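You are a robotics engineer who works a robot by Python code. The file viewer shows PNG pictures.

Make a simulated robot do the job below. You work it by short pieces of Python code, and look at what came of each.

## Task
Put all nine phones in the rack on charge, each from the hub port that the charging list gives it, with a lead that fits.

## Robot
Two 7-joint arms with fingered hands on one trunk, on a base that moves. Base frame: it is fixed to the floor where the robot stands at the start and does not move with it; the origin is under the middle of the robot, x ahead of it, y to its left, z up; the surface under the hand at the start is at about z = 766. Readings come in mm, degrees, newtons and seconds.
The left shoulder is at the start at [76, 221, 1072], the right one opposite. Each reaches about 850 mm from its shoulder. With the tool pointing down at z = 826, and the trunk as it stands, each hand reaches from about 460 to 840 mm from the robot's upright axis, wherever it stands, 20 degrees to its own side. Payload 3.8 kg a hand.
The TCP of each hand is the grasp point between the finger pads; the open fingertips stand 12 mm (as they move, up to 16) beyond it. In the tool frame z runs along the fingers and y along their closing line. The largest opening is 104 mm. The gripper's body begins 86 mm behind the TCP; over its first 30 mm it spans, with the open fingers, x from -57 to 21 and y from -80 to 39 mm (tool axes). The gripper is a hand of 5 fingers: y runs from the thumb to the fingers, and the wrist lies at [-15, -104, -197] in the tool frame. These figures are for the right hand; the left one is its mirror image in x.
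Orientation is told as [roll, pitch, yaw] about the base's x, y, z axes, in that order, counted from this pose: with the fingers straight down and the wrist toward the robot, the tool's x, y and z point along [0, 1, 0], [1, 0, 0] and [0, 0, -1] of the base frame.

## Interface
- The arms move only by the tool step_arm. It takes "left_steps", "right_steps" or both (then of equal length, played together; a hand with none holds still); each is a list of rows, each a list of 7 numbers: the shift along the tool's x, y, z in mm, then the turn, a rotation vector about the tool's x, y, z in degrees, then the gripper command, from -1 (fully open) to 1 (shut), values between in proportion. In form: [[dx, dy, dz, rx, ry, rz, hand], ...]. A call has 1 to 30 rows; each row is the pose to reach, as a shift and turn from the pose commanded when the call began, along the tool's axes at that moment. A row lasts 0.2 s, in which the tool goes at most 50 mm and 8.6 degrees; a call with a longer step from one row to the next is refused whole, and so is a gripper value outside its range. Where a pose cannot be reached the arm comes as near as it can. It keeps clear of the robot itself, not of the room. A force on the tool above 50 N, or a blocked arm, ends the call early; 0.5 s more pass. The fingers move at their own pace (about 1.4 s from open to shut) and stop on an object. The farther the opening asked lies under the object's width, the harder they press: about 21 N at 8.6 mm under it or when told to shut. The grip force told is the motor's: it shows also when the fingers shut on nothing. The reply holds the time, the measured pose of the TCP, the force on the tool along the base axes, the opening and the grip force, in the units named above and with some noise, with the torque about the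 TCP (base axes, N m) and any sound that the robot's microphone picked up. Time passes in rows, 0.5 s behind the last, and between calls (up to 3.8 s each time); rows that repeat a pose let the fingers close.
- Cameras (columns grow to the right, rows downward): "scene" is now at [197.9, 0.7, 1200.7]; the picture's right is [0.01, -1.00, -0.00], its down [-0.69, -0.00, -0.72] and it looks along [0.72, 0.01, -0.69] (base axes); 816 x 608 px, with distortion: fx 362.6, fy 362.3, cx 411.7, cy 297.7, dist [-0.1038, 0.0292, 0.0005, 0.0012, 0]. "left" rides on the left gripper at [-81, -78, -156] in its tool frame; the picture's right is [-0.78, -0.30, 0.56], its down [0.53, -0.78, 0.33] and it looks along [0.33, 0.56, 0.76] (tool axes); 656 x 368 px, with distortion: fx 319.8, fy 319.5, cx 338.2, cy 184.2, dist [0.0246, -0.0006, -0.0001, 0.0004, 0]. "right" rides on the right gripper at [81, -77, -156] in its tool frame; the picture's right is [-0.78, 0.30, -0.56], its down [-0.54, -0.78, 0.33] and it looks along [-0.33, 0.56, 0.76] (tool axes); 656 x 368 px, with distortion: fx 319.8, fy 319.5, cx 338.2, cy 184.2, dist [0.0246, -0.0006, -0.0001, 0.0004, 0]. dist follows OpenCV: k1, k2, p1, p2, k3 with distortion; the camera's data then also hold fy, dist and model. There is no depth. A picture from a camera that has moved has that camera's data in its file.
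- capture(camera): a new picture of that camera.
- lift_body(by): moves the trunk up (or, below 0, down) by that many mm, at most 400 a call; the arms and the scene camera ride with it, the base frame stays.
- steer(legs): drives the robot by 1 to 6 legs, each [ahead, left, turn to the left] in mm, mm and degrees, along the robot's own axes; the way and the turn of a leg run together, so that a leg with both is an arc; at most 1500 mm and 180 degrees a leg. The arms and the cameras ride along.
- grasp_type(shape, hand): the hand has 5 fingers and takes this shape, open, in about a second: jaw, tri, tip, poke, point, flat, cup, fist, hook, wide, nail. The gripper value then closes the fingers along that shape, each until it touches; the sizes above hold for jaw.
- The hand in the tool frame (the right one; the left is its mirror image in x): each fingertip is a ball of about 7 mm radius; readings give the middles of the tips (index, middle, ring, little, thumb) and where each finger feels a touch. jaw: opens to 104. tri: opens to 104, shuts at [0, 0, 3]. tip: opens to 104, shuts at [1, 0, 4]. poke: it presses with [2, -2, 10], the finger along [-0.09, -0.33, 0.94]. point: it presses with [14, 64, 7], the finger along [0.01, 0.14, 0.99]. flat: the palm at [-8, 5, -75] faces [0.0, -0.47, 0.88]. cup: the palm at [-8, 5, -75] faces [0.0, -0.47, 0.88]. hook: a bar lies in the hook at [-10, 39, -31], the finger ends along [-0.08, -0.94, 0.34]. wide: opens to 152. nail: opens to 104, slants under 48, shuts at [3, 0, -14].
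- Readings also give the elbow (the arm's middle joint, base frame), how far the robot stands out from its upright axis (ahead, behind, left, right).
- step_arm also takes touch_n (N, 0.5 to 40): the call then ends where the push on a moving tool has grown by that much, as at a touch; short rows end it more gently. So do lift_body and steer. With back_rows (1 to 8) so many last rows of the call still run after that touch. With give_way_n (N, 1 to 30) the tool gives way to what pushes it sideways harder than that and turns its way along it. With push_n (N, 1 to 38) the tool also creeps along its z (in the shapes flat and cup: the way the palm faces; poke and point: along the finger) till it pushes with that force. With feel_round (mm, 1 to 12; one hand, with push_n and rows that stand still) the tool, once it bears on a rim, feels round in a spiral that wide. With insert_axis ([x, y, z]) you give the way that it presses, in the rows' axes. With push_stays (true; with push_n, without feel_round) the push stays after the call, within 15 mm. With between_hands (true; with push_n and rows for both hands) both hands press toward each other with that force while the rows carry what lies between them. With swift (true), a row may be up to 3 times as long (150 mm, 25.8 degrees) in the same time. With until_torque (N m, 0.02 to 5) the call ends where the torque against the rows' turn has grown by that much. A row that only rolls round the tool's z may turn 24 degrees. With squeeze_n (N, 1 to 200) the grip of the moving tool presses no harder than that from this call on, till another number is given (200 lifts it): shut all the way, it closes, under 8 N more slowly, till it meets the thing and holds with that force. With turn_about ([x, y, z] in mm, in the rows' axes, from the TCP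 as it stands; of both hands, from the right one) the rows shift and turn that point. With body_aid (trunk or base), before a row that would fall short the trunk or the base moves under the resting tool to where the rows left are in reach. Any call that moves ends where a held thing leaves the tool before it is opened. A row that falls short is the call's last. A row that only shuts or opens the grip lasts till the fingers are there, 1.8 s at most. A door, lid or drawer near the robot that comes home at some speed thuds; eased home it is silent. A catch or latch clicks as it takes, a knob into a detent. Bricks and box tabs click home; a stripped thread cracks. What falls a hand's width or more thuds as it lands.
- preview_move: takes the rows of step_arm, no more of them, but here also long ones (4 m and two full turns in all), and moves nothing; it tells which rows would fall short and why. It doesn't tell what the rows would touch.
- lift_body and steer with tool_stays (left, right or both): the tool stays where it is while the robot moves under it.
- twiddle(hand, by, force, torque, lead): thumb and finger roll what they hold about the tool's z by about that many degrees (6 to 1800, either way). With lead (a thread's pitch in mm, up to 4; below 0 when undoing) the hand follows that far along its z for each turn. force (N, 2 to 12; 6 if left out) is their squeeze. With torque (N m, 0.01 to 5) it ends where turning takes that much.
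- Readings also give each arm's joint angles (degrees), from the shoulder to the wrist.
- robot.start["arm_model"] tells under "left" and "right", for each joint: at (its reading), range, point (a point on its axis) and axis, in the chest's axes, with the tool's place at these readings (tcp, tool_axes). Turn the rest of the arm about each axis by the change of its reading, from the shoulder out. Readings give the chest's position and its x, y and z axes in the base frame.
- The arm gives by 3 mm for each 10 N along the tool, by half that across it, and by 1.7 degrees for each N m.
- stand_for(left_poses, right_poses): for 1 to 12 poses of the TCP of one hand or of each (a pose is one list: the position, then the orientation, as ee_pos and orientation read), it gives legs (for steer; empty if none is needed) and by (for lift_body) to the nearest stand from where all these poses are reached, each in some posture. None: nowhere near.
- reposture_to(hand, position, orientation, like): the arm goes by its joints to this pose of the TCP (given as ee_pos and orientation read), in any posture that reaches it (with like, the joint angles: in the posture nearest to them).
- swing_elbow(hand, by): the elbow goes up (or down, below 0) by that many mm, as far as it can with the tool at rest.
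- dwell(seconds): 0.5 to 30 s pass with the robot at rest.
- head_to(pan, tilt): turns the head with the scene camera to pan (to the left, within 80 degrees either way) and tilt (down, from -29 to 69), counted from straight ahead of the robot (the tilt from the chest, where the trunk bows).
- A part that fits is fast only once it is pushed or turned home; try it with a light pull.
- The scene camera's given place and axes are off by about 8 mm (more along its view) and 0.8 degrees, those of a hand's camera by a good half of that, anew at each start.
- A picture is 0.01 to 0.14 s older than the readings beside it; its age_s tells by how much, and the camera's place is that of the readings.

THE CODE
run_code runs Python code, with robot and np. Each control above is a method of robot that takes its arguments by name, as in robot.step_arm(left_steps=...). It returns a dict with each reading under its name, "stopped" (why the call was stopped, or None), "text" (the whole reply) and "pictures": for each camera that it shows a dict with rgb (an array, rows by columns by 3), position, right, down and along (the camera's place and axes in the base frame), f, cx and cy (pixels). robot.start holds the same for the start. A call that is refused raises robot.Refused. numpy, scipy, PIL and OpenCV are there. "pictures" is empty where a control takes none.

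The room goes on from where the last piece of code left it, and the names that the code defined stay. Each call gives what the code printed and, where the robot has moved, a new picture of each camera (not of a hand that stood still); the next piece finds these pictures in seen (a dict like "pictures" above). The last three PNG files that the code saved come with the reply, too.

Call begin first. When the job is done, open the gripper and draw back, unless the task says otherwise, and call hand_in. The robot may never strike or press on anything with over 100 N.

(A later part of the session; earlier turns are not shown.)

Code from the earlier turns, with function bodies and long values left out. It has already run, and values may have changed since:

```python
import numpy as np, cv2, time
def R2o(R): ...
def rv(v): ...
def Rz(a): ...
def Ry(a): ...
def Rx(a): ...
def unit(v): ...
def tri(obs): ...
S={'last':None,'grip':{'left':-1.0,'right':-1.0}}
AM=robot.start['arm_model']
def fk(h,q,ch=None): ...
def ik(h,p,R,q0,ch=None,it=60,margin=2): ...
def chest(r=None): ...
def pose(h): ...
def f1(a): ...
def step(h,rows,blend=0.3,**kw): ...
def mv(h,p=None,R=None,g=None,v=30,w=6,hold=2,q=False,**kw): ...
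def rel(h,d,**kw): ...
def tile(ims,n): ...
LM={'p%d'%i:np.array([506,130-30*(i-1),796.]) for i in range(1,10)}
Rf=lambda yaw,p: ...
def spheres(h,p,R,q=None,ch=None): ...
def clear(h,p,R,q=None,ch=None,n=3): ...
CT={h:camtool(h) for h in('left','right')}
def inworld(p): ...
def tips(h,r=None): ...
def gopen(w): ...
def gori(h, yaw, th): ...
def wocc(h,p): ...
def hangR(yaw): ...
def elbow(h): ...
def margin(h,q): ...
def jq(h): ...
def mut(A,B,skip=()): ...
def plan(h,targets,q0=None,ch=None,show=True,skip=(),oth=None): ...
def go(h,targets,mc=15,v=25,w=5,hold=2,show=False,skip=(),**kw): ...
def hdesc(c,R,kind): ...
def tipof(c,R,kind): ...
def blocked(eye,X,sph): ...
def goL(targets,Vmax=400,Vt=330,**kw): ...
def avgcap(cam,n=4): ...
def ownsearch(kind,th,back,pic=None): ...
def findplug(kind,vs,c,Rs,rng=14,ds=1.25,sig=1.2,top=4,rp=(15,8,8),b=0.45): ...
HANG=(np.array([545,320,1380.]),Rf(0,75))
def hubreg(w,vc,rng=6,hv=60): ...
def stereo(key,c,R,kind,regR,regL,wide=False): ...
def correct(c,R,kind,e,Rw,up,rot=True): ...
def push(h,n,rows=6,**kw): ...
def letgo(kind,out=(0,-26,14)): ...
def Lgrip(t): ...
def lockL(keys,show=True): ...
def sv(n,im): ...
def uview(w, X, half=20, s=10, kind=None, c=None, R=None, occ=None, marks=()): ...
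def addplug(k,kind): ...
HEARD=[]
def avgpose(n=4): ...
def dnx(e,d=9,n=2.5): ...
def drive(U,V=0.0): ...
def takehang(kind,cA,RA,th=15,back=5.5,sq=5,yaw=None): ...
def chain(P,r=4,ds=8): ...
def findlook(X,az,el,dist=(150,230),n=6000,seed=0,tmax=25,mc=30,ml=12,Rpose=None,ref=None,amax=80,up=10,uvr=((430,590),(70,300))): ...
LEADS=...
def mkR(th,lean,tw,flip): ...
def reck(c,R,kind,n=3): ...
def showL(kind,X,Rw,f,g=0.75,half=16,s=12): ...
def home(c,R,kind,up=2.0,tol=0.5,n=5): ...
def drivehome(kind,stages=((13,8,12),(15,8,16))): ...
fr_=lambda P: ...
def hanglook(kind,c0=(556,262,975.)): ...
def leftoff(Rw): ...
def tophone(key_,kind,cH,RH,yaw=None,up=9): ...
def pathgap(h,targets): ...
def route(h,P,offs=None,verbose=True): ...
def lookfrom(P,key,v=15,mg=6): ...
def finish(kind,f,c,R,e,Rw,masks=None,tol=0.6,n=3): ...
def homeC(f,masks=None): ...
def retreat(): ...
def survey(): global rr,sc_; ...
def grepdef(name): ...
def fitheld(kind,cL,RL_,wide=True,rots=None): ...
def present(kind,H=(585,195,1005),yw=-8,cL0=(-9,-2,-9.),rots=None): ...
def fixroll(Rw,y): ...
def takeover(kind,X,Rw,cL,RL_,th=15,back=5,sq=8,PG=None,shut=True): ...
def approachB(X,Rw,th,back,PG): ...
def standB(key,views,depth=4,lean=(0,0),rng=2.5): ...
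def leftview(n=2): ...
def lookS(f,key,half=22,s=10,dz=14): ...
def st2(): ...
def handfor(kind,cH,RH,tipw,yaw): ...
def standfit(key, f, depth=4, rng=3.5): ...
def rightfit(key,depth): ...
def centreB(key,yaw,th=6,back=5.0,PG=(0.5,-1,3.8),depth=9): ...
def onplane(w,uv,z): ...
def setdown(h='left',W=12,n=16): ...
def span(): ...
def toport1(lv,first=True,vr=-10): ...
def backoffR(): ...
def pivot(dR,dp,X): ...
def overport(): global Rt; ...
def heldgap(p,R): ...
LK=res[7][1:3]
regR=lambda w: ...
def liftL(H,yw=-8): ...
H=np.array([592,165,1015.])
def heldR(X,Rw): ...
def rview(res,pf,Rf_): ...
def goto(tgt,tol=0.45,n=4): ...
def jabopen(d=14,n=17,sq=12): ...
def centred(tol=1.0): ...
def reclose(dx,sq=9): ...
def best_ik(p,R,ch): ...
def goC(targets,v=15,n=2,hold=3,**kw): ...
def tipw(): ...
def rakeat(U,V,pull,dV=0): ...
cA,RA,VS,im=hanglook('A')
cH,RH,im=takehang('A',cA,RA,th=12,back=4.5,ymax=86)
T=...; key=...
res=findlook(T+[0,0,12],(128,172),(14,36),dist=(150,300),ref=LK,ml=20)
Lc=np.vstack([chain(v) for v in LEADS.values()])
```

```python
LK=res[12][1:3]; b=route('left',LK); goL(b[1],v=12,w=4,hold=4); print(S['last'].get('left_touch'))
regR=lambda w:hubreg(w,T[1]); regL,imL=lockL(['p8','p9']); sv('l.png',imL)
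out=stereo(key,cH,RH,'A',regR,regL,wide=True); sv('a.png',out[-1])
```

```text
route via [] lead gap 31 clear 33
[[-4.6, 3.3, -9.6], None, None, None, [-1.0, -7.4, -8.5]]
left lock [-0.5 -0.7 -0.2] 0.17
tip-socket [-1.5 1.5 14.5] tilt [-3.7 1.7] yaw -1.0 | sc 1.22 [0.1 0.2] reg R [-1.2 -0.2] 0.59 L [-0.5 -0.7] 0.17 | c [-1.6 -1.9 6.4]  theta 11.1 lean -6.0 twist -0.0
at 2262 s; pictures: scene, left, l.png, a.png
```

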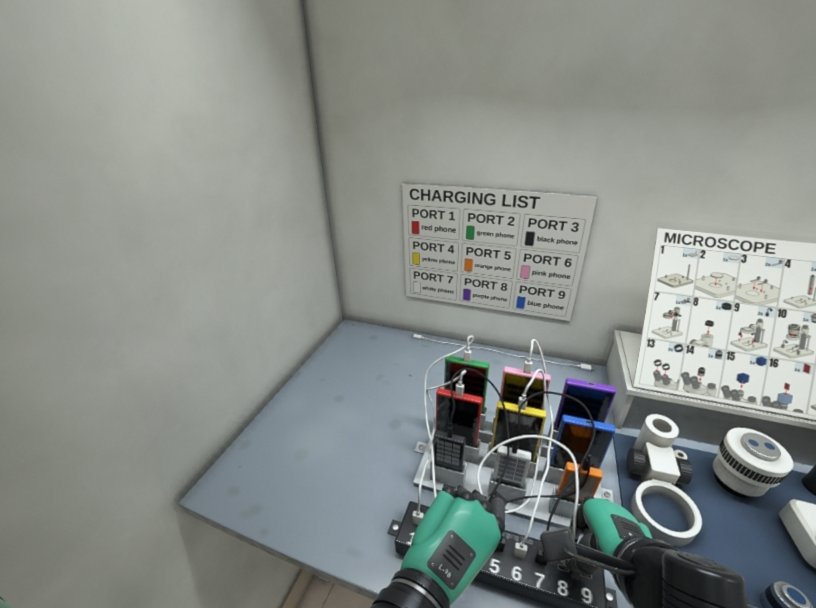

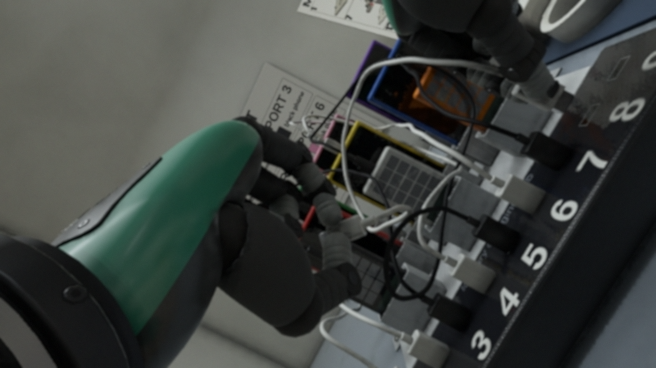

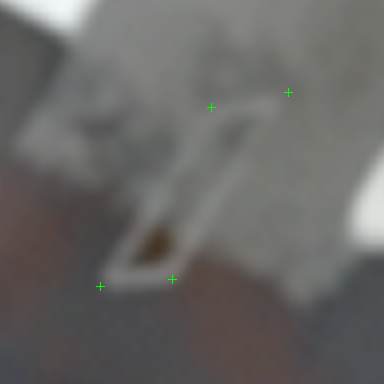

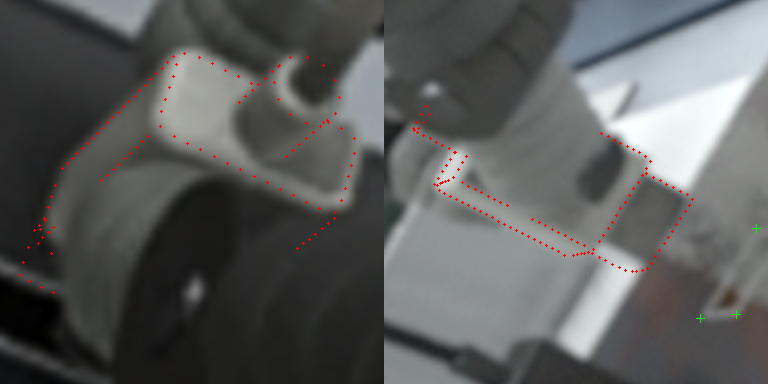

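```python
cH,RH,e,Rw,_=out
tp,tR,_=avgpose(2); tip0=tipof(cH,RH,'A'); R2=mkR(11.3,-3.8,0,1); R2=R2 if R2[:,1]@RH[:,1]>0 else mkR(11.3,-3.8,0,-1)
tip1=tipof(cH,R2,'A'); u=tR.T@unit(T+[0,0,14]-(pose('left')[0]+pose('left')[1]@CT['left'][0])); dt=u*((tip1-tip0)@u); print(f1(tip1-tip0),f1(dt))
cH=cH+(tip0+dt-tip1); RH=R2
X,Rw,e=reck(cH,RH,'A'); correct(cH,RH,'A',e,Rw,6)
r=home(cH,RH,'A',2.5); X,Rw,e=reck(cH,RH,'A'); i1=showL('A',X,Rw,regL)
dnx(e*0.4); push('right',4,4); X,Rw,e=reck(cH,RH,'A'); sv('a.png',tile([i1,showL('A',X,Rw,regL)],1))
```

```text
[-0.1 0.8 0.0] [-0.3 0.6 0.3]
reckoned tip-socket [-0.9 1.2 14.2] tilt [-1.5 1.4] F [0.2 0.3 0.0]
reckoned tip-socket [-0.6 1.2 8.2] tilt [-0.3 -0.0] F [0.3 -0.0 0.0]
reckoned tip-socket [-0.2 -1.3 1.6] tilt [-0.4 -0.1] F [-0.1 -0.0 0.1]
reckoned tip-socket [2.0 0.4 1.7] tilt [-0.3 -0.1] F [0.2 0.0 0.4]
reckoned tip-socket [-0.3 0.9 2.5] tilt [-0.4 -0.1] F [-0.2 -0.3 -0.1]
reckoned tip-socket [0.1 -0.1 2.2] tilt [-0.4 -0.1] F [0.2 -0.1 0.1]
reckoned tip-socket [0.1 -0.1 2.2] tilt [-0.4 -0.1] F [0.2 -0.1 0.1]
reckoned tip-socket [-1.0 0.2 -1.3] tilt [-0.4 -0.0] F [-0.1 0.4 1.9]
at 2270 s; pictures: scene, right, a.png
```

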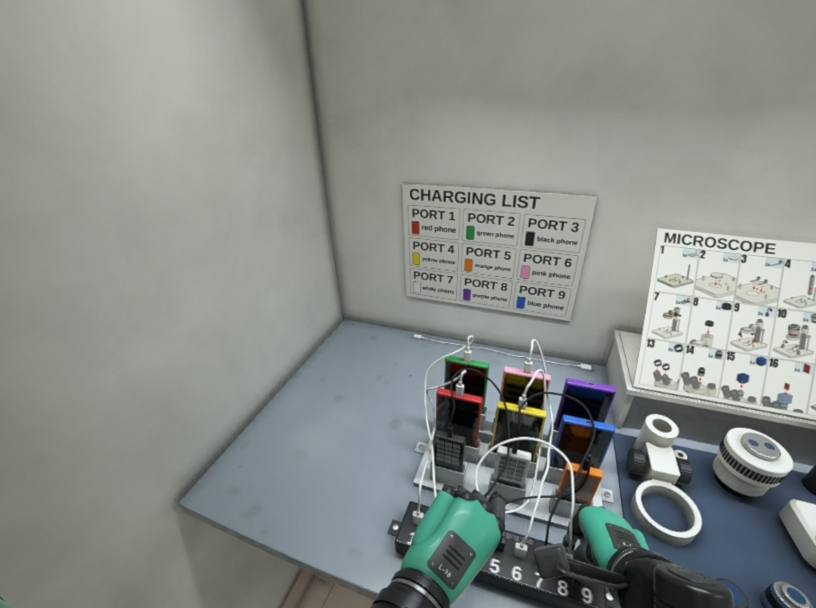

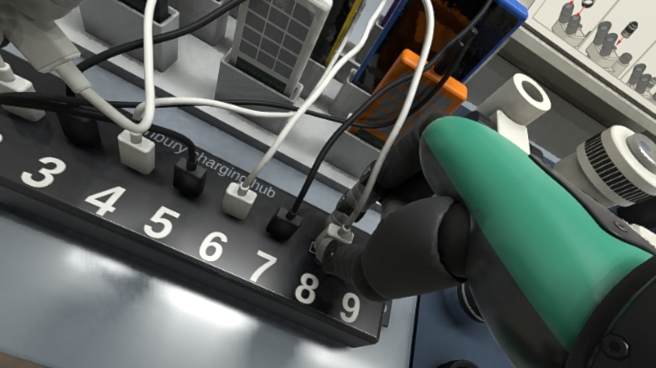

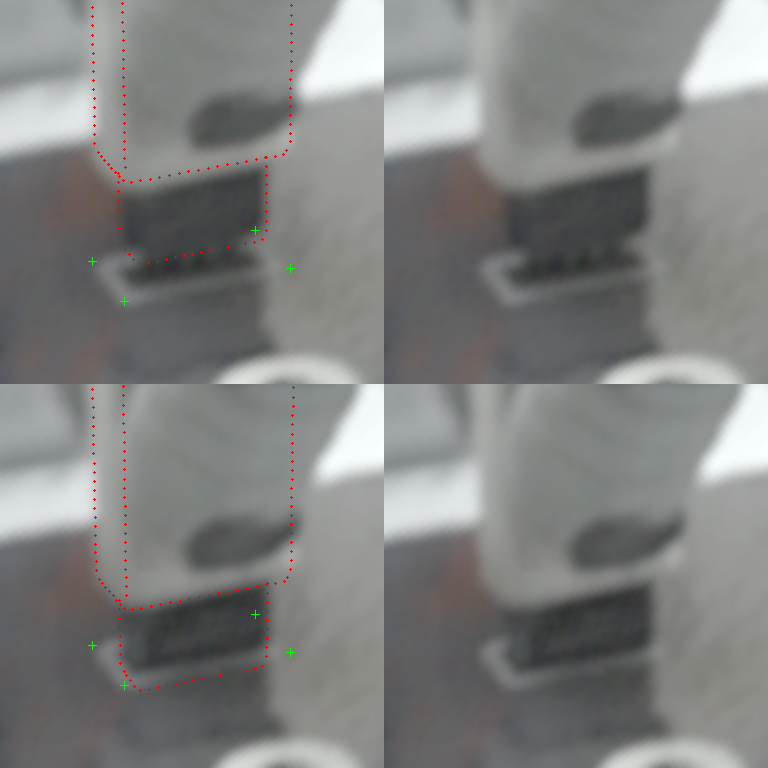

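```python
n0=len(HEARD); drivehome('A'); print(HEARD[n0:])
X,Rw,e=reck(cH,RH,'A'); sv('a.png',showL('A',X,Rw,regL))
if any('snap' in h[1] for h in HEARD[n0:]): letgo('A'); addplug(key,'A')
st2()
```

```text
HEARD 2271.6 snap
F [-1.0 1.1 8.2] z 814.1 tips [0.7 7.9 4.3] [1.8 -8.5 2.1]
[(2271.6, 'snap')]
reckoned tip-socket [-0.3 0.5 -9.1] tilt [-0.1 -0.0] F [-1.0 1.1 8.2]
let go, F before [-0.4 1.0 1.0] after [-0.3 0.0 -0.1]
R tips [-0.4 18.3 4.2] [-0.5 -18.1 2.7] None gf 0.1 F [-0.3 0.0 -0.1] L [[-5.3, 3.1, -9.6], None, None, None, [-1.0, -8.2, -8.4]] [0.2 -0.2 0.0]
at 2277 s; pictures: scene, right, a.png
```

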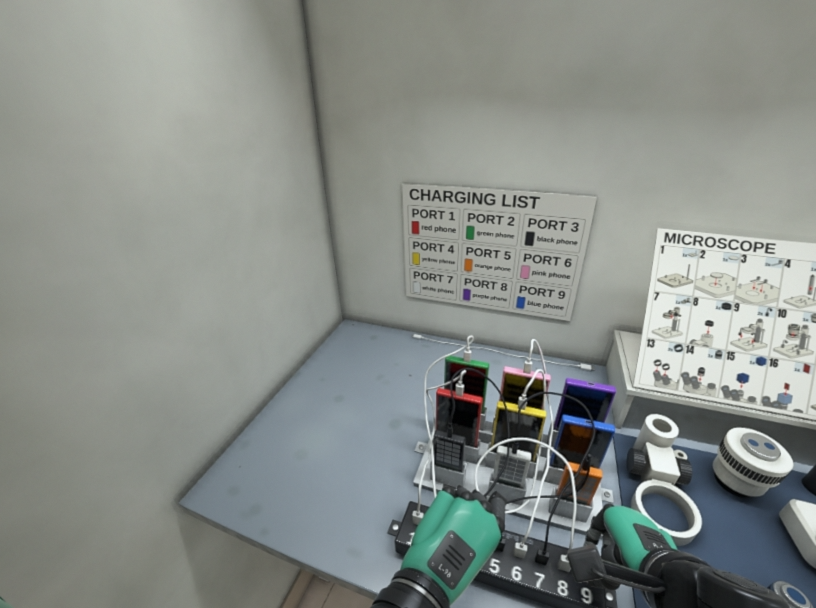

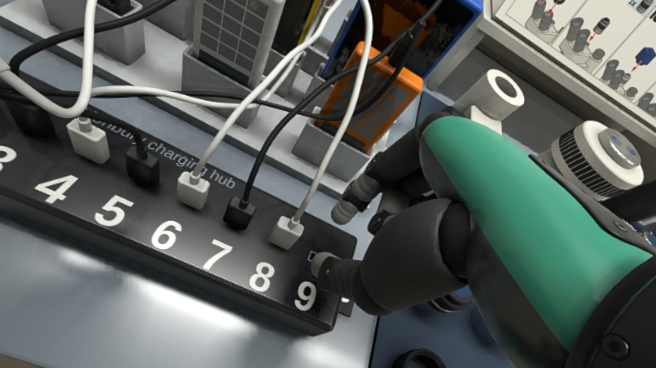

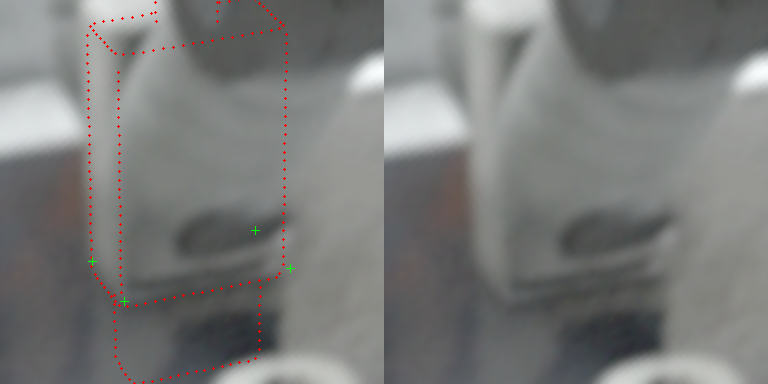

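```python
def backoffR():
    p,R=pose('right'); go('right',(p+[-15,-25,50],R),v=10,hold=0,touch_n=4); go('right',([470,-140,1010],gori('right',10,-18)),v=20)
backoffR(); H=np.array([597,135,1035.]); liftL(H)
X,Rw,cL,RL_,im=present('C',H,-8); sv('a.png',im); st2()
```

```text
[470.0 -140.0 1010.0] q [ 97  81 -93 142  69 -55  63] e11/12 el [ 213 -508 1202] index-pl_orange:79 index-orange:81 index-mic2:86 
Traceback (most recent call last):
  File "code384", line 3, in <module>
    backoffR(); H=np.array([597,135,1035.]); liftL(H)
    ~~~~~~~~^^
  File "code384", line 2, in backoffR
    p,R=pose('right'); go('right',(p+[-15,-25,50],R),v=10,hold=0,touch_n=4); go('right',([470,-140,1010],gori('right',10,-18)),v=20)
                                                                             ~~^^^^^^^^^^^^^^^^^^^^^^^^^^^^^^^^^^^^^^^^^^^^^^^^^^^^^
RuntimeError: plan refused: reach False clearance 79
at 2280 s; pictures: scene, right
```

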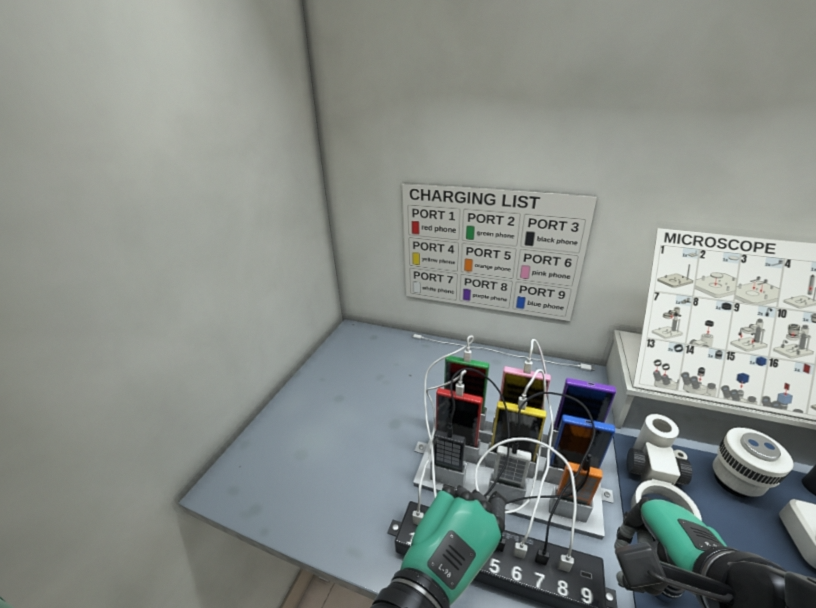

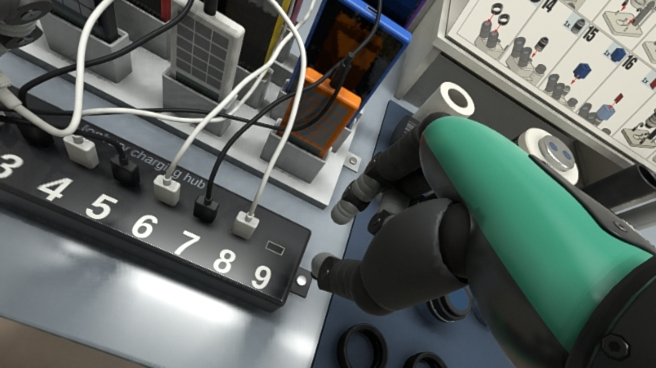

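```python
def parkR(): go('right',[([505,-140,980],gori('right',10,-18)),([500,-90,1060],gori('right',15,-20))],v=20)
parkR(); H=np.array([597,135,1035.]); liftL(H)
X,Rw,cL,RL_,im=present('C',H,-8); sv('a.png',im); st2()
```

```text
gap 40
[522.8 83.2 960.1] q [-21  17 -20 142 -20 -33  28] e0/0 el [ 39 295 933] thumb-pl_p3:75 thumb-pl_p2:78 thumb-pl_p4:78 
[604.1 134.7 1026.0] q [ -7  13  -3 132  19 -33  54] e0/0 el [106 283 914] thumb-pl_black:92 index-pl_black:93 index-pl_red:96 
held: in left c [-9.6 -3.4 -7.7] axis [ 0.96  0.05 -0.26] width [-0.06  1.   -0.01] sc 1.11 [0.2 0.2]
R tips [0.7 25.1 4.3] [-0.6 -26.0 2.4] None gf 0.1 F [-0.1 0.2 0.1] L [[-1.4, 2.7, -9.6], None, None, None, [-1.6, -9.0, -7.4]] [-0.2 -0.2 -0.2]
at 2297 s; pictures: scene, right, left, a.png
```

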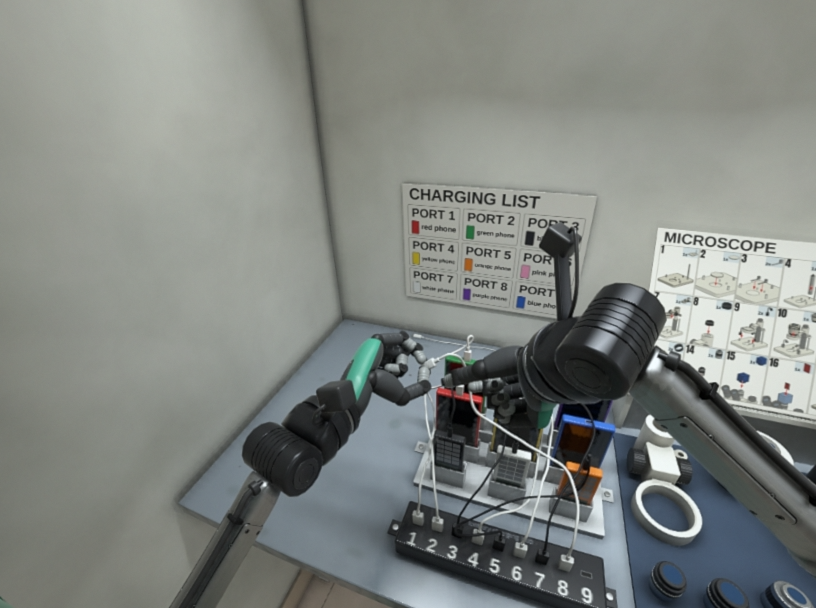

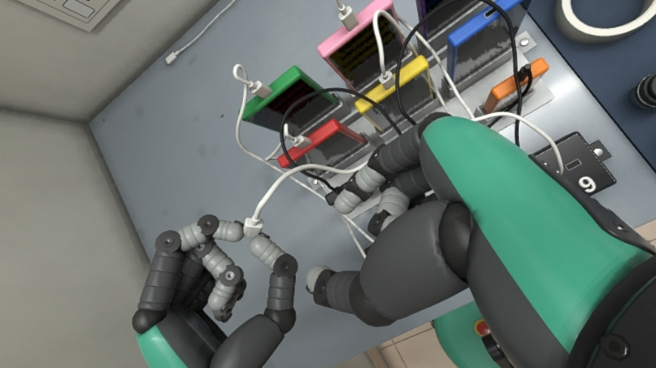

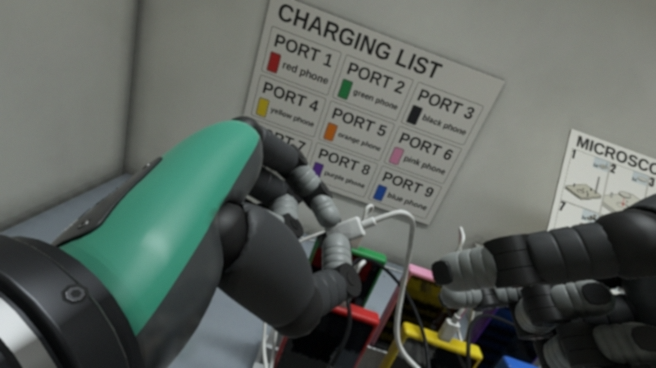

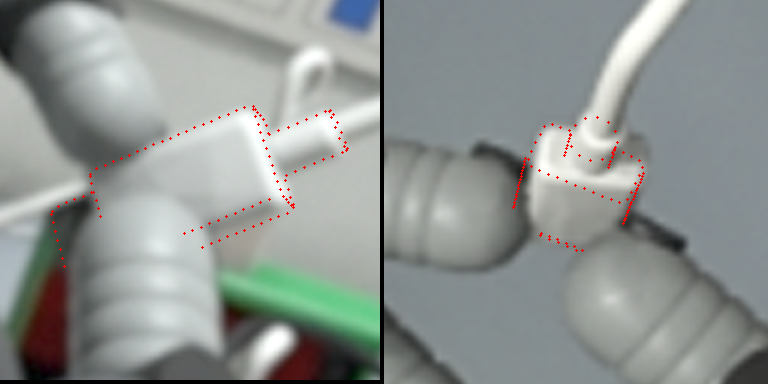

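```python
X,Rw,cH,RH,im=takeover('C',X,Rw,cL,RL_,15,5,8); sv('a.png',im); print(hdesc(cH,RH,'C')); st2()
```

```text
held: in left c [-8.2 -2.8 -7.4] axis [ 0.98  0.12 -0.18] width [-0.11  0.99  0.02] sc 1.13 [0.9 0.8]
held: in left c [-8.8 -3.1 -9.0] axis [ 0.93  0.08 -0.36] width [-0.11  0.99 -0.07] sc 1.16 [0.5 0.4]
off [1.8 -0.4 0.3]
held: in left c [-9.4 -2.7 -8.0] axis [ 0.96  0.01 -0.28] width [-0.07  0.98 -0.2 ] sc 1.25 [0.5 0.5]
off [-1.3 0.3 -0.7]
held: in left c [-9.0 -2.7 -7.3] axis [ 0.94 -0.   -0.33] width [-0.08  0.97 -0.24] sc 1.25 [0.0 0.0]
R p [595.7 131.6 1040.3] o [47.8 31.6 -43.0] F [0.5 -0.7 0.4] gap 0.0 gf 8.4 {"right joints allow a turn about the tool's z of": [60.0, -360.0], 'stopped in row 6 (left hand)': 'the held thing left the tool; the commanded pose is now the measured one'} STOP stopped in row 6 (left hand): the held thing left the tool; the commanded pose is now the measured one
left force [-0.5 0.7 0.2] (array([ 3.7, -0.5,  3.4]), array([-0.9, -7.3,  2.9]))
c [-2.8 -0.1 8.2] tip [-8.7 -2.5 23.1] theta 21.6 lean -8.6 twist -14.6
R tips [3.7 -0.5 3.4] [-0.9 -7.3 2.9] None gf 8.4 F [0.5 -0.7 0.4] L None [-0.5 0.7 0.2]
at 2306 s; pictures: scene, right, left, a.png
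```

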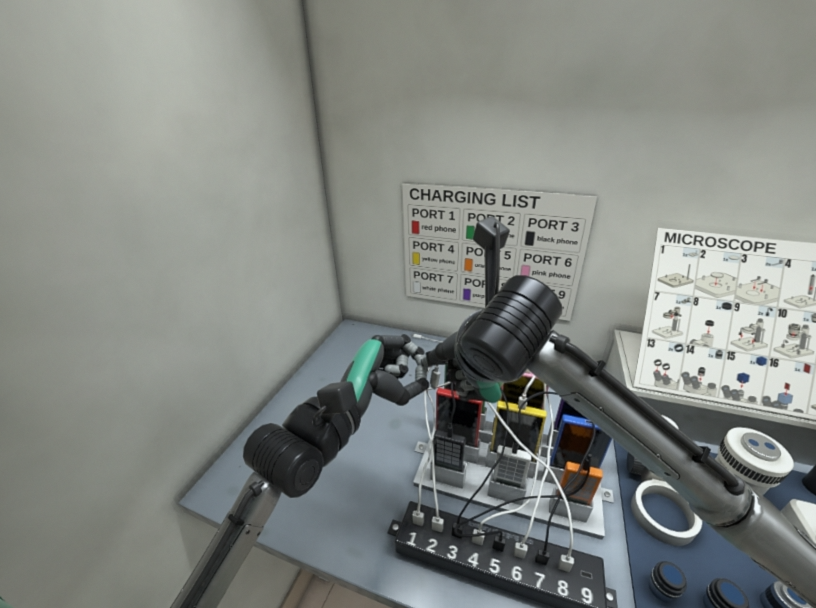

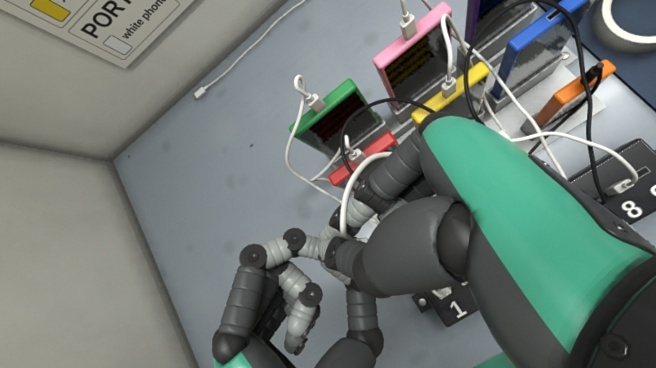

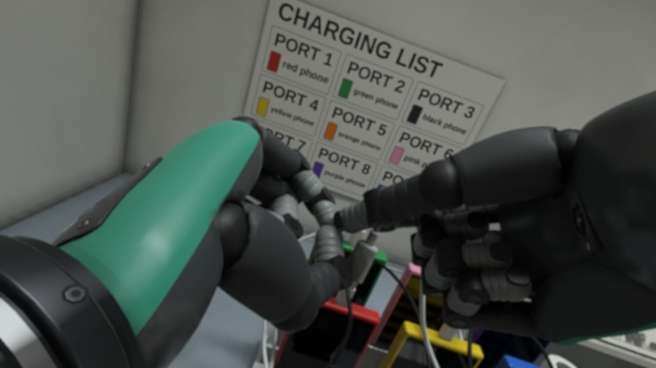

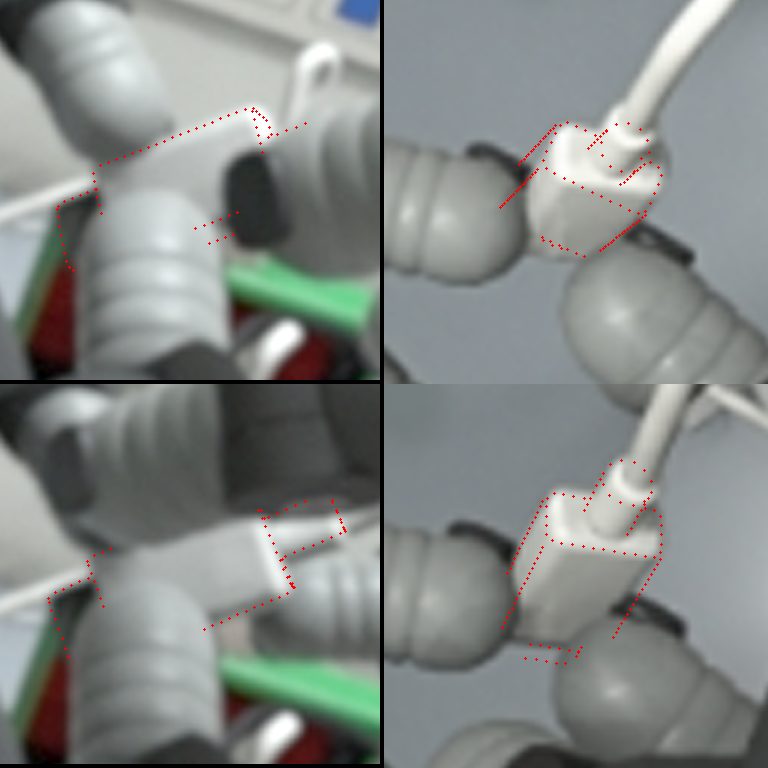

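```python
wl=leftview(3); sc_=avgcap('scene',3); r=avgcap('right',2); wr=inworld(r)
Xp,e=tri([(wl,np.array([362,258.])),(sc_,np.array([435,378.]))]); print(Xp,e,pose('right')[1].T@(Xp-pose('right')[0]),pose('left')[1].T@(Xp-pose('left')[0]))
sv('a.png',tile([uview(wl,Xp,45,6),uview(sc_,Xp,45,6),uview(wr,Xp,45,6)],3))
```

```text
[ 580.25  124.67 1027.82] [2.5798571518809488, 1.0287738501090655] [-20.92   0.89  -2.07] [ -9.25 -23.52  -7.95]
at 2306 s; pictures: a.png
```

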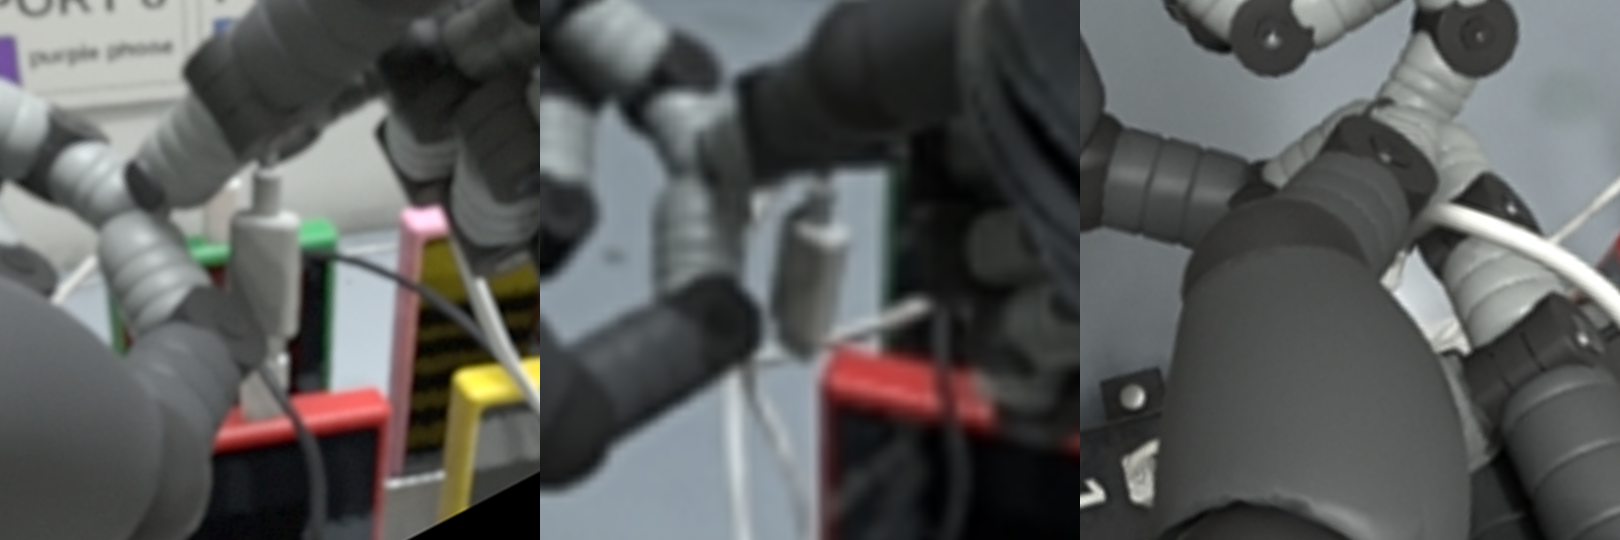

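```python
p,R=pose('left'); print(R); d=unit(-R[:,2]*0.8+np.array([0,0.6,0])); rel('left',d*12,v=3,q=True,hold=0); rel('left',d*25,v=6,q=True,hold=1)
step('left',[[0,0,0,0,0,0,gopen(30)]]*3,squeeze_n=200)
w1=leftview(3); sc_=avgcap('scene',3); occ=wocc('right',avgcap('right',1))
X5,R5,sc,cs,e=findplug('C',[(w1,occ)],Xp,[hangR(y) for y in range(-90,90,15)],rng=7,ds=0.8,top=4,rp=(20,8,8)); print(X5,R5[:,0],np.degrees(np.arctan2(R5[1,2],R5[0,2])),sc)
sv('a.png',tile([uview(w1,Xp,35,7,'C',X5,R5,occ),uview(sc_,Xp,35,7,'C',X5,R5,occ)],2))
```

```text
[[ 0.07  0.78  0.62]
 [ 0.53  0.5  -0.69]
 [-0.85  0.38 -0.37]]
L p [590.8 172.3 1030.5] o [-66.1 -22.2 32.3] F [0.2 0.6 0.2] gap 0.1 gf 20.7 {"left joints allow a turn about the tool's z of": [310.0, -90.0]} 
   err 4.2 mm 0.1 deg
[ 571.24  120.39 1018.54] [-0.18  0.15 -0.97] -90.23697277323663 1.186066819605462
at 2310 s; pictures: scene, left, a.png
```

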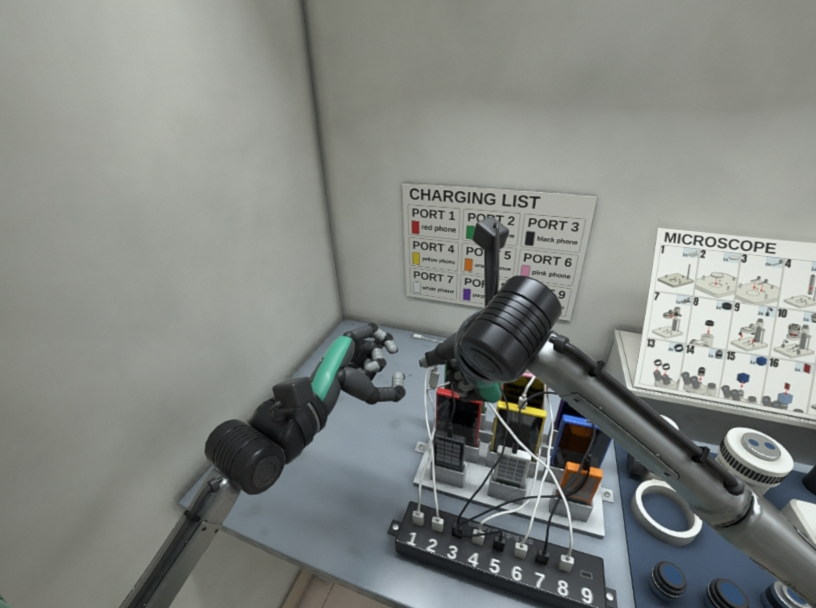

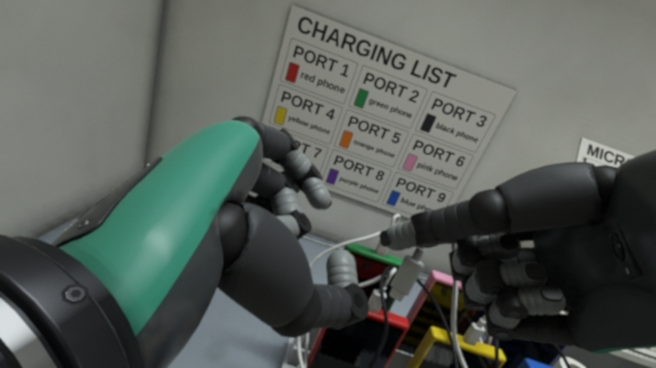

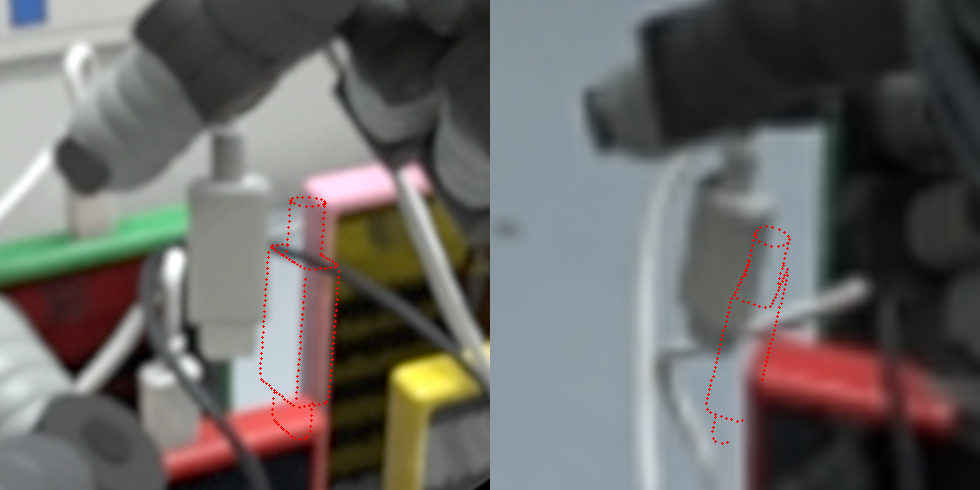

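```python
u=unit(Xp-w1['position']); lf=unit(np.cross([0,0,1.],u)); X0=Xp+lf*2.4+[0,0,-1]; print(np.degrees(np.arctan2(u[1],u[0])),np.linalg.norm(Xp-w1['position']))
p,R=pose('left'); dR=Rz(-28); p2=X0+dR@(p-X0)+[0,10,0]; print(plan('left',[(p2,dR@R)])[:2])
goL((p2,dR@R),v=10,w=4,hold=4); w2=leftview(3)
sv('a.png',tile([uview(w1,X0,30,8),uview(w2,X0,30,8)],2))
```

```text
-24.349871457329876 198.53840821770862
[610.1 171.4 1032.0] q [ 48  79 -64 113  36  14  94] e0/0 el [ 199  500 1150] elbow-wallL:-48 upper-wallL:-10 fore-wallL:-7 
(True, -48)
at 2316 s; pictures: scene, left, a.png
```

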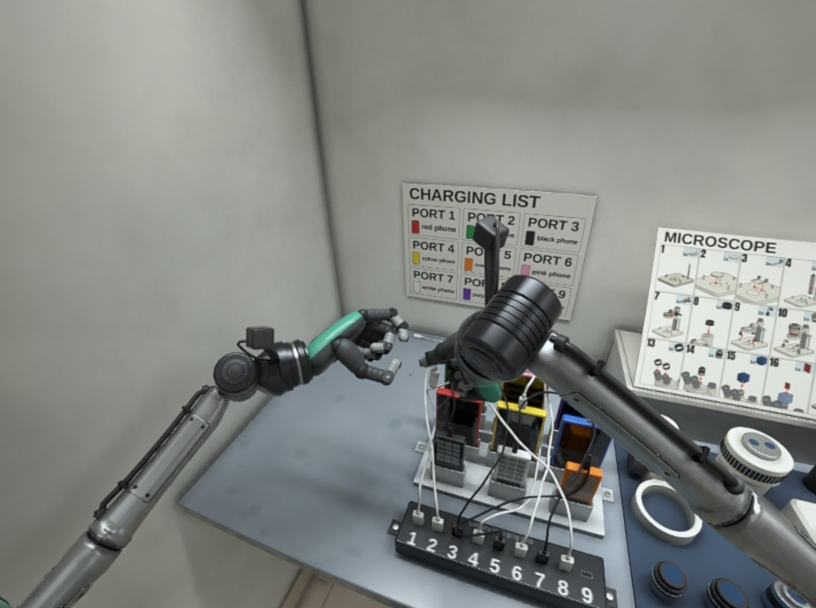

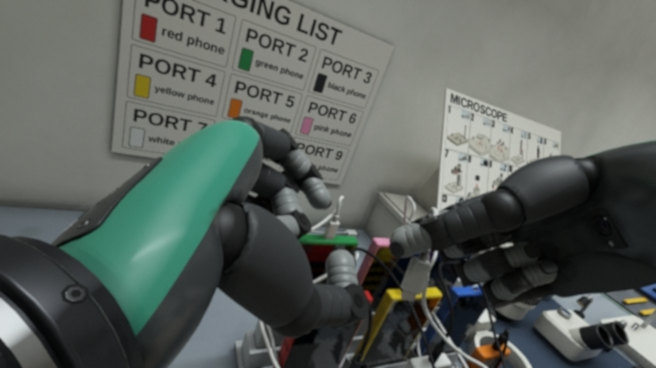

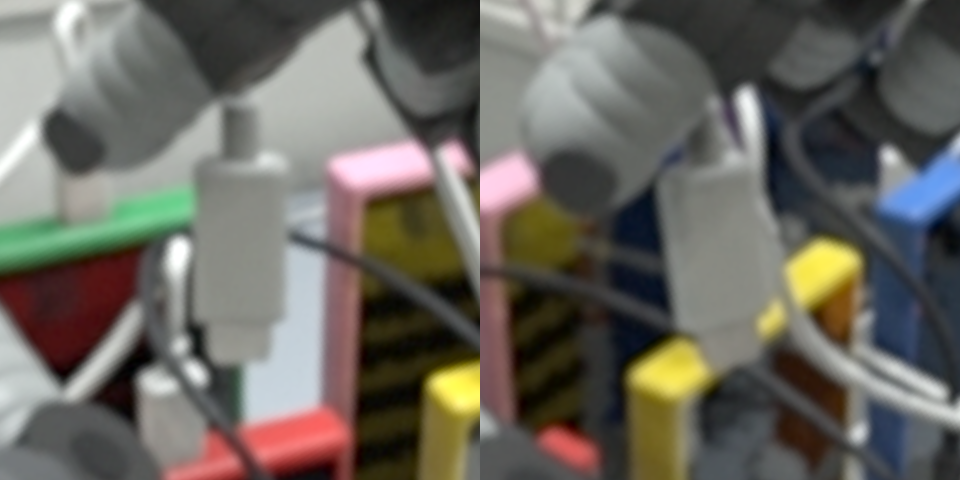

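```python
print(elbow('left'),np.round(jq('left')))
Rs=[rv(np.array([-0.41,-0.91,0])*(-t))@hangR(y) for y in(-60,-45,-30,-15) for t in(-15,0,15)]
X5,R5,sc,cs,e=findplug('C',[(w1,occ),(w2,occ)],X0,Rs,rng=2,ds=0.8,top=4,rp=(15,8,8)); print(X5,R5[:,0],R5[:,2],sc,e)
sv('a.png',tile([uview(w1,X0,30,8,'C',cs[0],R5,occ),uview(w2,X0,30,8,'C',cs[1],R5,occ)],2))
BR=spheres('right',*pose('right'),jq('right'))
for fl in (0,180):
  for t in (30,17,0,-15):
    for tw in (0,):
        Rl=R5@Rx(fl+tw)@Lgrip(t).T; pl=X5+R5[:,0]*6-Rl@np.array([-3,-2.5,-10.])
        for qs in (jq('left'),[-7,13,-3,132,19,-33,54]):
            q,er=ik('left',pl,Rl,np.array(qs,float))
            print(fl,t,f1(Rl[:,2]),f1(R2o(Rl)),np.round(q),round(er,1),round(margin('left',q)),np.round(fk('left',q)[2][3]),mut(spheres('left',pl,Rl,q),BR,('index','thumb')),clear('left',pl,Rl,q,n=1))
```

```text
[160.43 391.33 963.4 ] [  4.  36.   4. 114.  93. -40.   8.]
[ 581.08  127.24 1027.21] [-0.27  0.15 -0.95] [ 0.85 -0.42 -0.31] 1.0595399141820132 [0.030228329437370006, 0.029600004384401194]
0 30 [0.9 -0.4 0.2] [-101.8 -0.7 63.3] [-21. -21. -10. 123.  53.   7.  19.] 0.1 2 [ 45. 110. 944.] (18, 'thumb', 'o.curl') [(78, 'curl', 'pl_black')]
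0 30 [0.9 -0.4 0.2] [-101.8 -0.7 63.3] [-21. -21. -10. 123.  53.   7.  19.] 0.2 2 [ 45. 110. 944.] (18, 'thumb', 'o.curl') [(78, 'curl', 'pl_black')]
0 17 [0.9 -0.4 -0.0] [-88.8 -0.7 63.3] [-21. -21. -13. 130. -45. -17. 108.] 0.0 2 [ 43. 108. 946.] (18, 'thumb', 'o.curl') [(92, 'curl', 'pl_black')]
0 17 [0.9 -0.4 -0.0] [-88.8 -0.7 63.3] [-21. -21. -13. 130. -45. -17. 108.] 0.1 2 [ 43. 108. 946.] (18, 'thumb', 'o.curl') [(92, 'curl', 'pl_black')]
0 0 [0.9 -0.4 -0.3] [-71.8 -0.7 63.3] [-17. -21. -16. 136. -38. -41.  88.] 0.0 2 [ 64. 107. 939.] (11, 'cam', 'o.wrist') [(100, 'index', 'pl_red')]
0 0 [0.9 -0.4 -0.3] [-71.8 -0.7 63.3] [-17. -21. -16. 136. -38. -41.  88.] 0.0 2 [ 64. 107. 939.] (11, 'cam', 'o.wrist') [(100, 'index', 'pl_red')]
0 -15 [0.8 -0.4 -0.5] [-56.8 -0.7 63.3] [ -7. -20. -19. 137. -41. -64.  79.] 0.2 3 [107. 111. 930.] (-25, 'cam', 'o.wrist') [(101, 'index', 'pl_red')]
0 -15 [0.8 -0.4 -0.5] [-56.8 -0.7 63.3] [ -7. -21. -19. 137. -42. -63.  78.] 0.0 2 [106. 106. 932.] (-25, 'cam', 'o.wrist') [(101, 'index', 'pl_red')]
180 30 [-0.6 0.3 0.7] [-138.2 0.7 -116.7] [  39.   18.  -35.   55.  162. -113.   60.] 102.8 2 [317. 291. 980.] (14, 'index', 'o.curl') [(-42, 'wrist', 'red')]
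180 30 [-0.6 0.3 0.7] [-138.2 0.7 -116.7] [  39.   18.  -35.   55.  162. -113.   60.] 102.8 2 [317. 291. 980.] (14, 'index', 'o.curl') [(-42, 'wrist', 'red')]
180 17 [-0.7 0.4 0.6] [-125.2 0.7 -116.7] [  49.   24.  -50.   55.  162. -113.   39.] 125.1 2 [ 341.  316. 1014.] (9, 'index', 'o.curl') [(-46, 'wrist', 'green')]
180 17 [-0.7 0.4 0.6] [-125.2 0.7 -116.7] [  49.   24.  -50.   55.  162. -113.   39.] 125.1 2 [ 341.  316. 1014.] (9, 'index', 'o.curl') [(-46, 'wrist', 'green')]
180 0 [-0.9 0.4 0.3] [-108.2 0.7 -116.7] [  73.   28.  -85.   53.  162. -113.   -1.] 134.2 2 [ 390.  331. 1103.] (2, 'index', 'o.curl') [(-39, 'wrist', 'green')]
180 0 [-0.9 0.4 0.3] [-108.2 0.7 -116.7] [  73.   28.  -85.   53.  162. -113.   -1.] 134.2 2 [ 390.  331. 1103.] (2, 'index', 'o.curl') [(-39, 'wrist', 'green')]
180 -15 [-0.9 0.4 0.1] [-93.2 0.7 -116.7] [  91.   22. -111.   51.  162. -113.  -32.] 118.3 2 [ 416.  306. 1172.] (-4, 'index', 'o.curl') [(-22, 'wrist', 'pl_green')]
180 -15 [-0.9 0.4 0.1] [-93.2 0.7 -116.7] [  91.   22. -111.   51.  162. -113.  -32.] 118.3 2 [ 416.  306. 1172.] (-4, 'index', 'o.curl') [(-22, 'wrist', 'pl_green')]
at 2316 s; pictures: a.png
```

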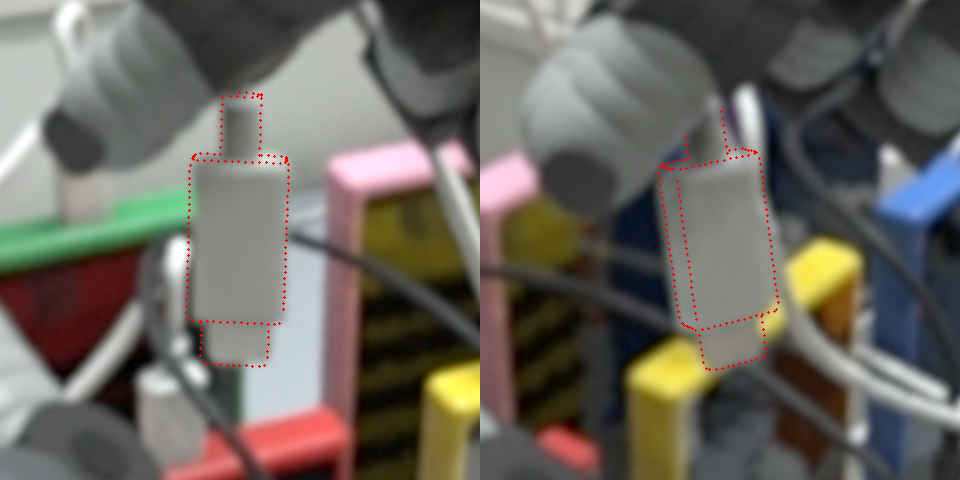

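```python
pR,RR_=pose('right'); qR=jq('right'); R5b=Rz(-4)@R5; out_=[]
for dy in (0,-10,-20,-30):
  for dp in ([0,0,0],[15,0,0],[15,15,-5]):
    D=Rz(dy); pr=X5+D@(pR-X5)+dp; Rr=D@RR_; qr,er=ik('right',pr,Rr,qR); Br=spheres('right',pr,Rr,qr); Xq=X5+dp; Rq=D@R5b
    for tw in (0,10,-10):
      for t in (25,17,8):
        Rl=Rq@Rx(tw)@Lgrip(t).T; pl=Xq+Rq[:,0]*6-Rl@np.array([-3,-2.5,-10.]); q,el=ik('left',pl,Rl,jq('left'))
        m=mut(spheres('left',pl,Rl,q),Br,('index','thumb'))
        if er<1 and el<1: out_.append((min(margin('left',q),margin('right',qr),m[0],abs(q[5])),dy,dp,tw,t,round(margin('right',qr)),round(margin('left',q)),np.round(q),m,np.round(fk('left',q)[2][3]),round(np.degrees(np.arctan2(Rl[1,2],Rl[0,2])))))
out_.sort(key=lambda o:-o[0])
for o in out_[:12]: print(o)
print(np.round(qR),AM['right']['range'])
```

```text
(np.float64(18.47516702061901), -10, [15, 15, -5], 10, 25, 18, 19, array([-13.,  -2.,   1., 125.,  49., -19.,  48.]), (19, 'thumb', 'o.curl'), array([ 75., 208., 914.]), -50)
(np.float64(17.69698125985228), -10, [15, 0, 0], 10, 25, 18, 18, array([-13.,  -5.,  -1., 125.,  44., -20.,  49.]), (19, 'thumb', 'o.curl'), array([ 76., 193., 915.]), -50)
(np.float64(15.873805552348003), -10, [0, 0, 0], 10, 25, 16, 16, array([-16.,  -5.,  -1., 128.,  45., -19.,  49.]), (19, 'thumb', 'o.curl'), array([ 60., 195., 918.]), -50)
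(np.float64(15.465072101223484), -10, [15, 15, -5], 10, 17, 18, 15, array([-12.,  -3.,   2., 129.,  34., -29.,  58.]), (19, 'thumb', 'o.curl'), array([ 81., 205., 913.]), -50)
(np.float64(14.860766213890656), -10, [15, 0, 0], 10, 17, 18, 15, array([-12.,  -5.,  -0., 129.,  30., -30.,  59.]), (19, 'thumb', 'o.curl'), array([ 82., 191., 914.]), -50)
(np.float64(12.285991771263355), -10, [0, 0, 0], 10, 17, 16, 12, array([-15.,  -5.,  -1., 132.,  31., -29.,  58.]), (19, 'thumb', 'o.curl'), array([ 66., 191., 917.]), -50)
(np.float64(12.269540391695031), -20, [15, 15, -5], 0, 25, 12, 20, array([-13.,   1.,   0., 124.,  54., -16.,  43.]), (19, 'thumb', 'o.curl'), array([ 77., 224., 913.]), -51)
(np.float64(12.269540391695031), -20, [15, 15, -5], 0, 17, 12, 16, array([-12.,  -1.,   1., 128.,  37., -26.,  54.]), (18, 'thumb', 'o.curl'), array([ 81., 213., 913.]), -51)
(np.float64(12.269540391695031), -20, [15, 15, -5], 0, 8, 12, 13, array([-10.,   0.,   1., 131.,  24., -37.,  62.]), (18, 'thumb', 'o.curl'), array([ 91., 220., 911.]), -51)
(np.float64(12.269540391695031), -20, [15, 15, -5], 10, 25, 12, 22, array([-10.,  16.,  -2., 122.,  66., -17.,  48.]), (19, 'thumb', 'o.curl'), array([ 93., 300., 922.]), -60)
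(np.float64(12.269540391695031), -20, [15, 15, -5], 10, 17, 12, 19, array([ -9.,  15.,   1., 125.,  50., -27.,  59.]), (19, 'thumb', 'o.curl'), array([ 97., 294., 920.]), -60)
(np.float64(12.269540391695031), -20, [15, 15, -5], 10, 8, 12, 16, array([ -7.,  17.,   1., 128.,  39., -37.,  67.]), (19, 'thumb', 'o.curl'), array([109., 303., 921.]), -61)
[ 61.  10. -58. 106.  29. -93. 141.] [[-66.0, 170.0], [-23.0, 147.0], [-147.0, 147.0], [2.0, 144.0], [-164.0, 164.0], [-115.0, 115.0], [-172.0, 172.0]]
at 2316 s; pictures: none, as the robot has not moved
```

```python
D=Rz(-10); dp=np.array([12,0,0.]); mv('right',X5+D@(pR-X5)+dp,D@RR_,v=3,w=1.5,hold=3,q=True); Xq=X5+dp; Rq=D@R5b
w3=leftview(3); occ=wocc('right',avgcap('right',1))
PL=np.array([-3,-2.5,-11.]); Rl=Rq@Rx(8)@Lgrip(22).T; pl=Xq+Rq[:,0]*5-Rl@PL
W=[(pl-Rl@[0,0,45],Rl)]; print(plan('left',W,skip=('index','thumb'))[:2]); goL(W,v=8,w=3,hold=4); print(elbow('left'))
w4=leftview(3); Xq,Rq,sc,cs,e=findplug('C',[(w3,occ),(w4,occ)],Xq,[Rq@Rx(a)@Ry(b) for a in(-10,0,10) for b in(-8,0,8)],rng=3,ds=0.8,top=4,rp=(10,8,8)); print(Xq,Rq[:,0],Rq[:,2],sc,e)
sv('a.png',tile([uview(w3,Xq,30,8,'C',cs[0],Rq,occ),uview(w4,Xq,30,8,'C',cs[1],Rq,occ)],2))
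```

```text
[571.3 155.1 1017.1] q [-20  -4   3 132  47 -22  48] e0/0 el [ 42 203 923] thumb-o.curl:51 curl-o.thumb:59 elbow-wallL:68 
(True, 51)
[ 42.26 226.8  919.9 ]
[ 592.6   126.99 1025.68] [-0.19  0.14 -0.97] [ 0.7  -0.68 -0.23] 1.1398179658911602 [0.012123281262113931, 0.011488219380379727]
at 2322 s; pictures: scene, right, left, a.png
```

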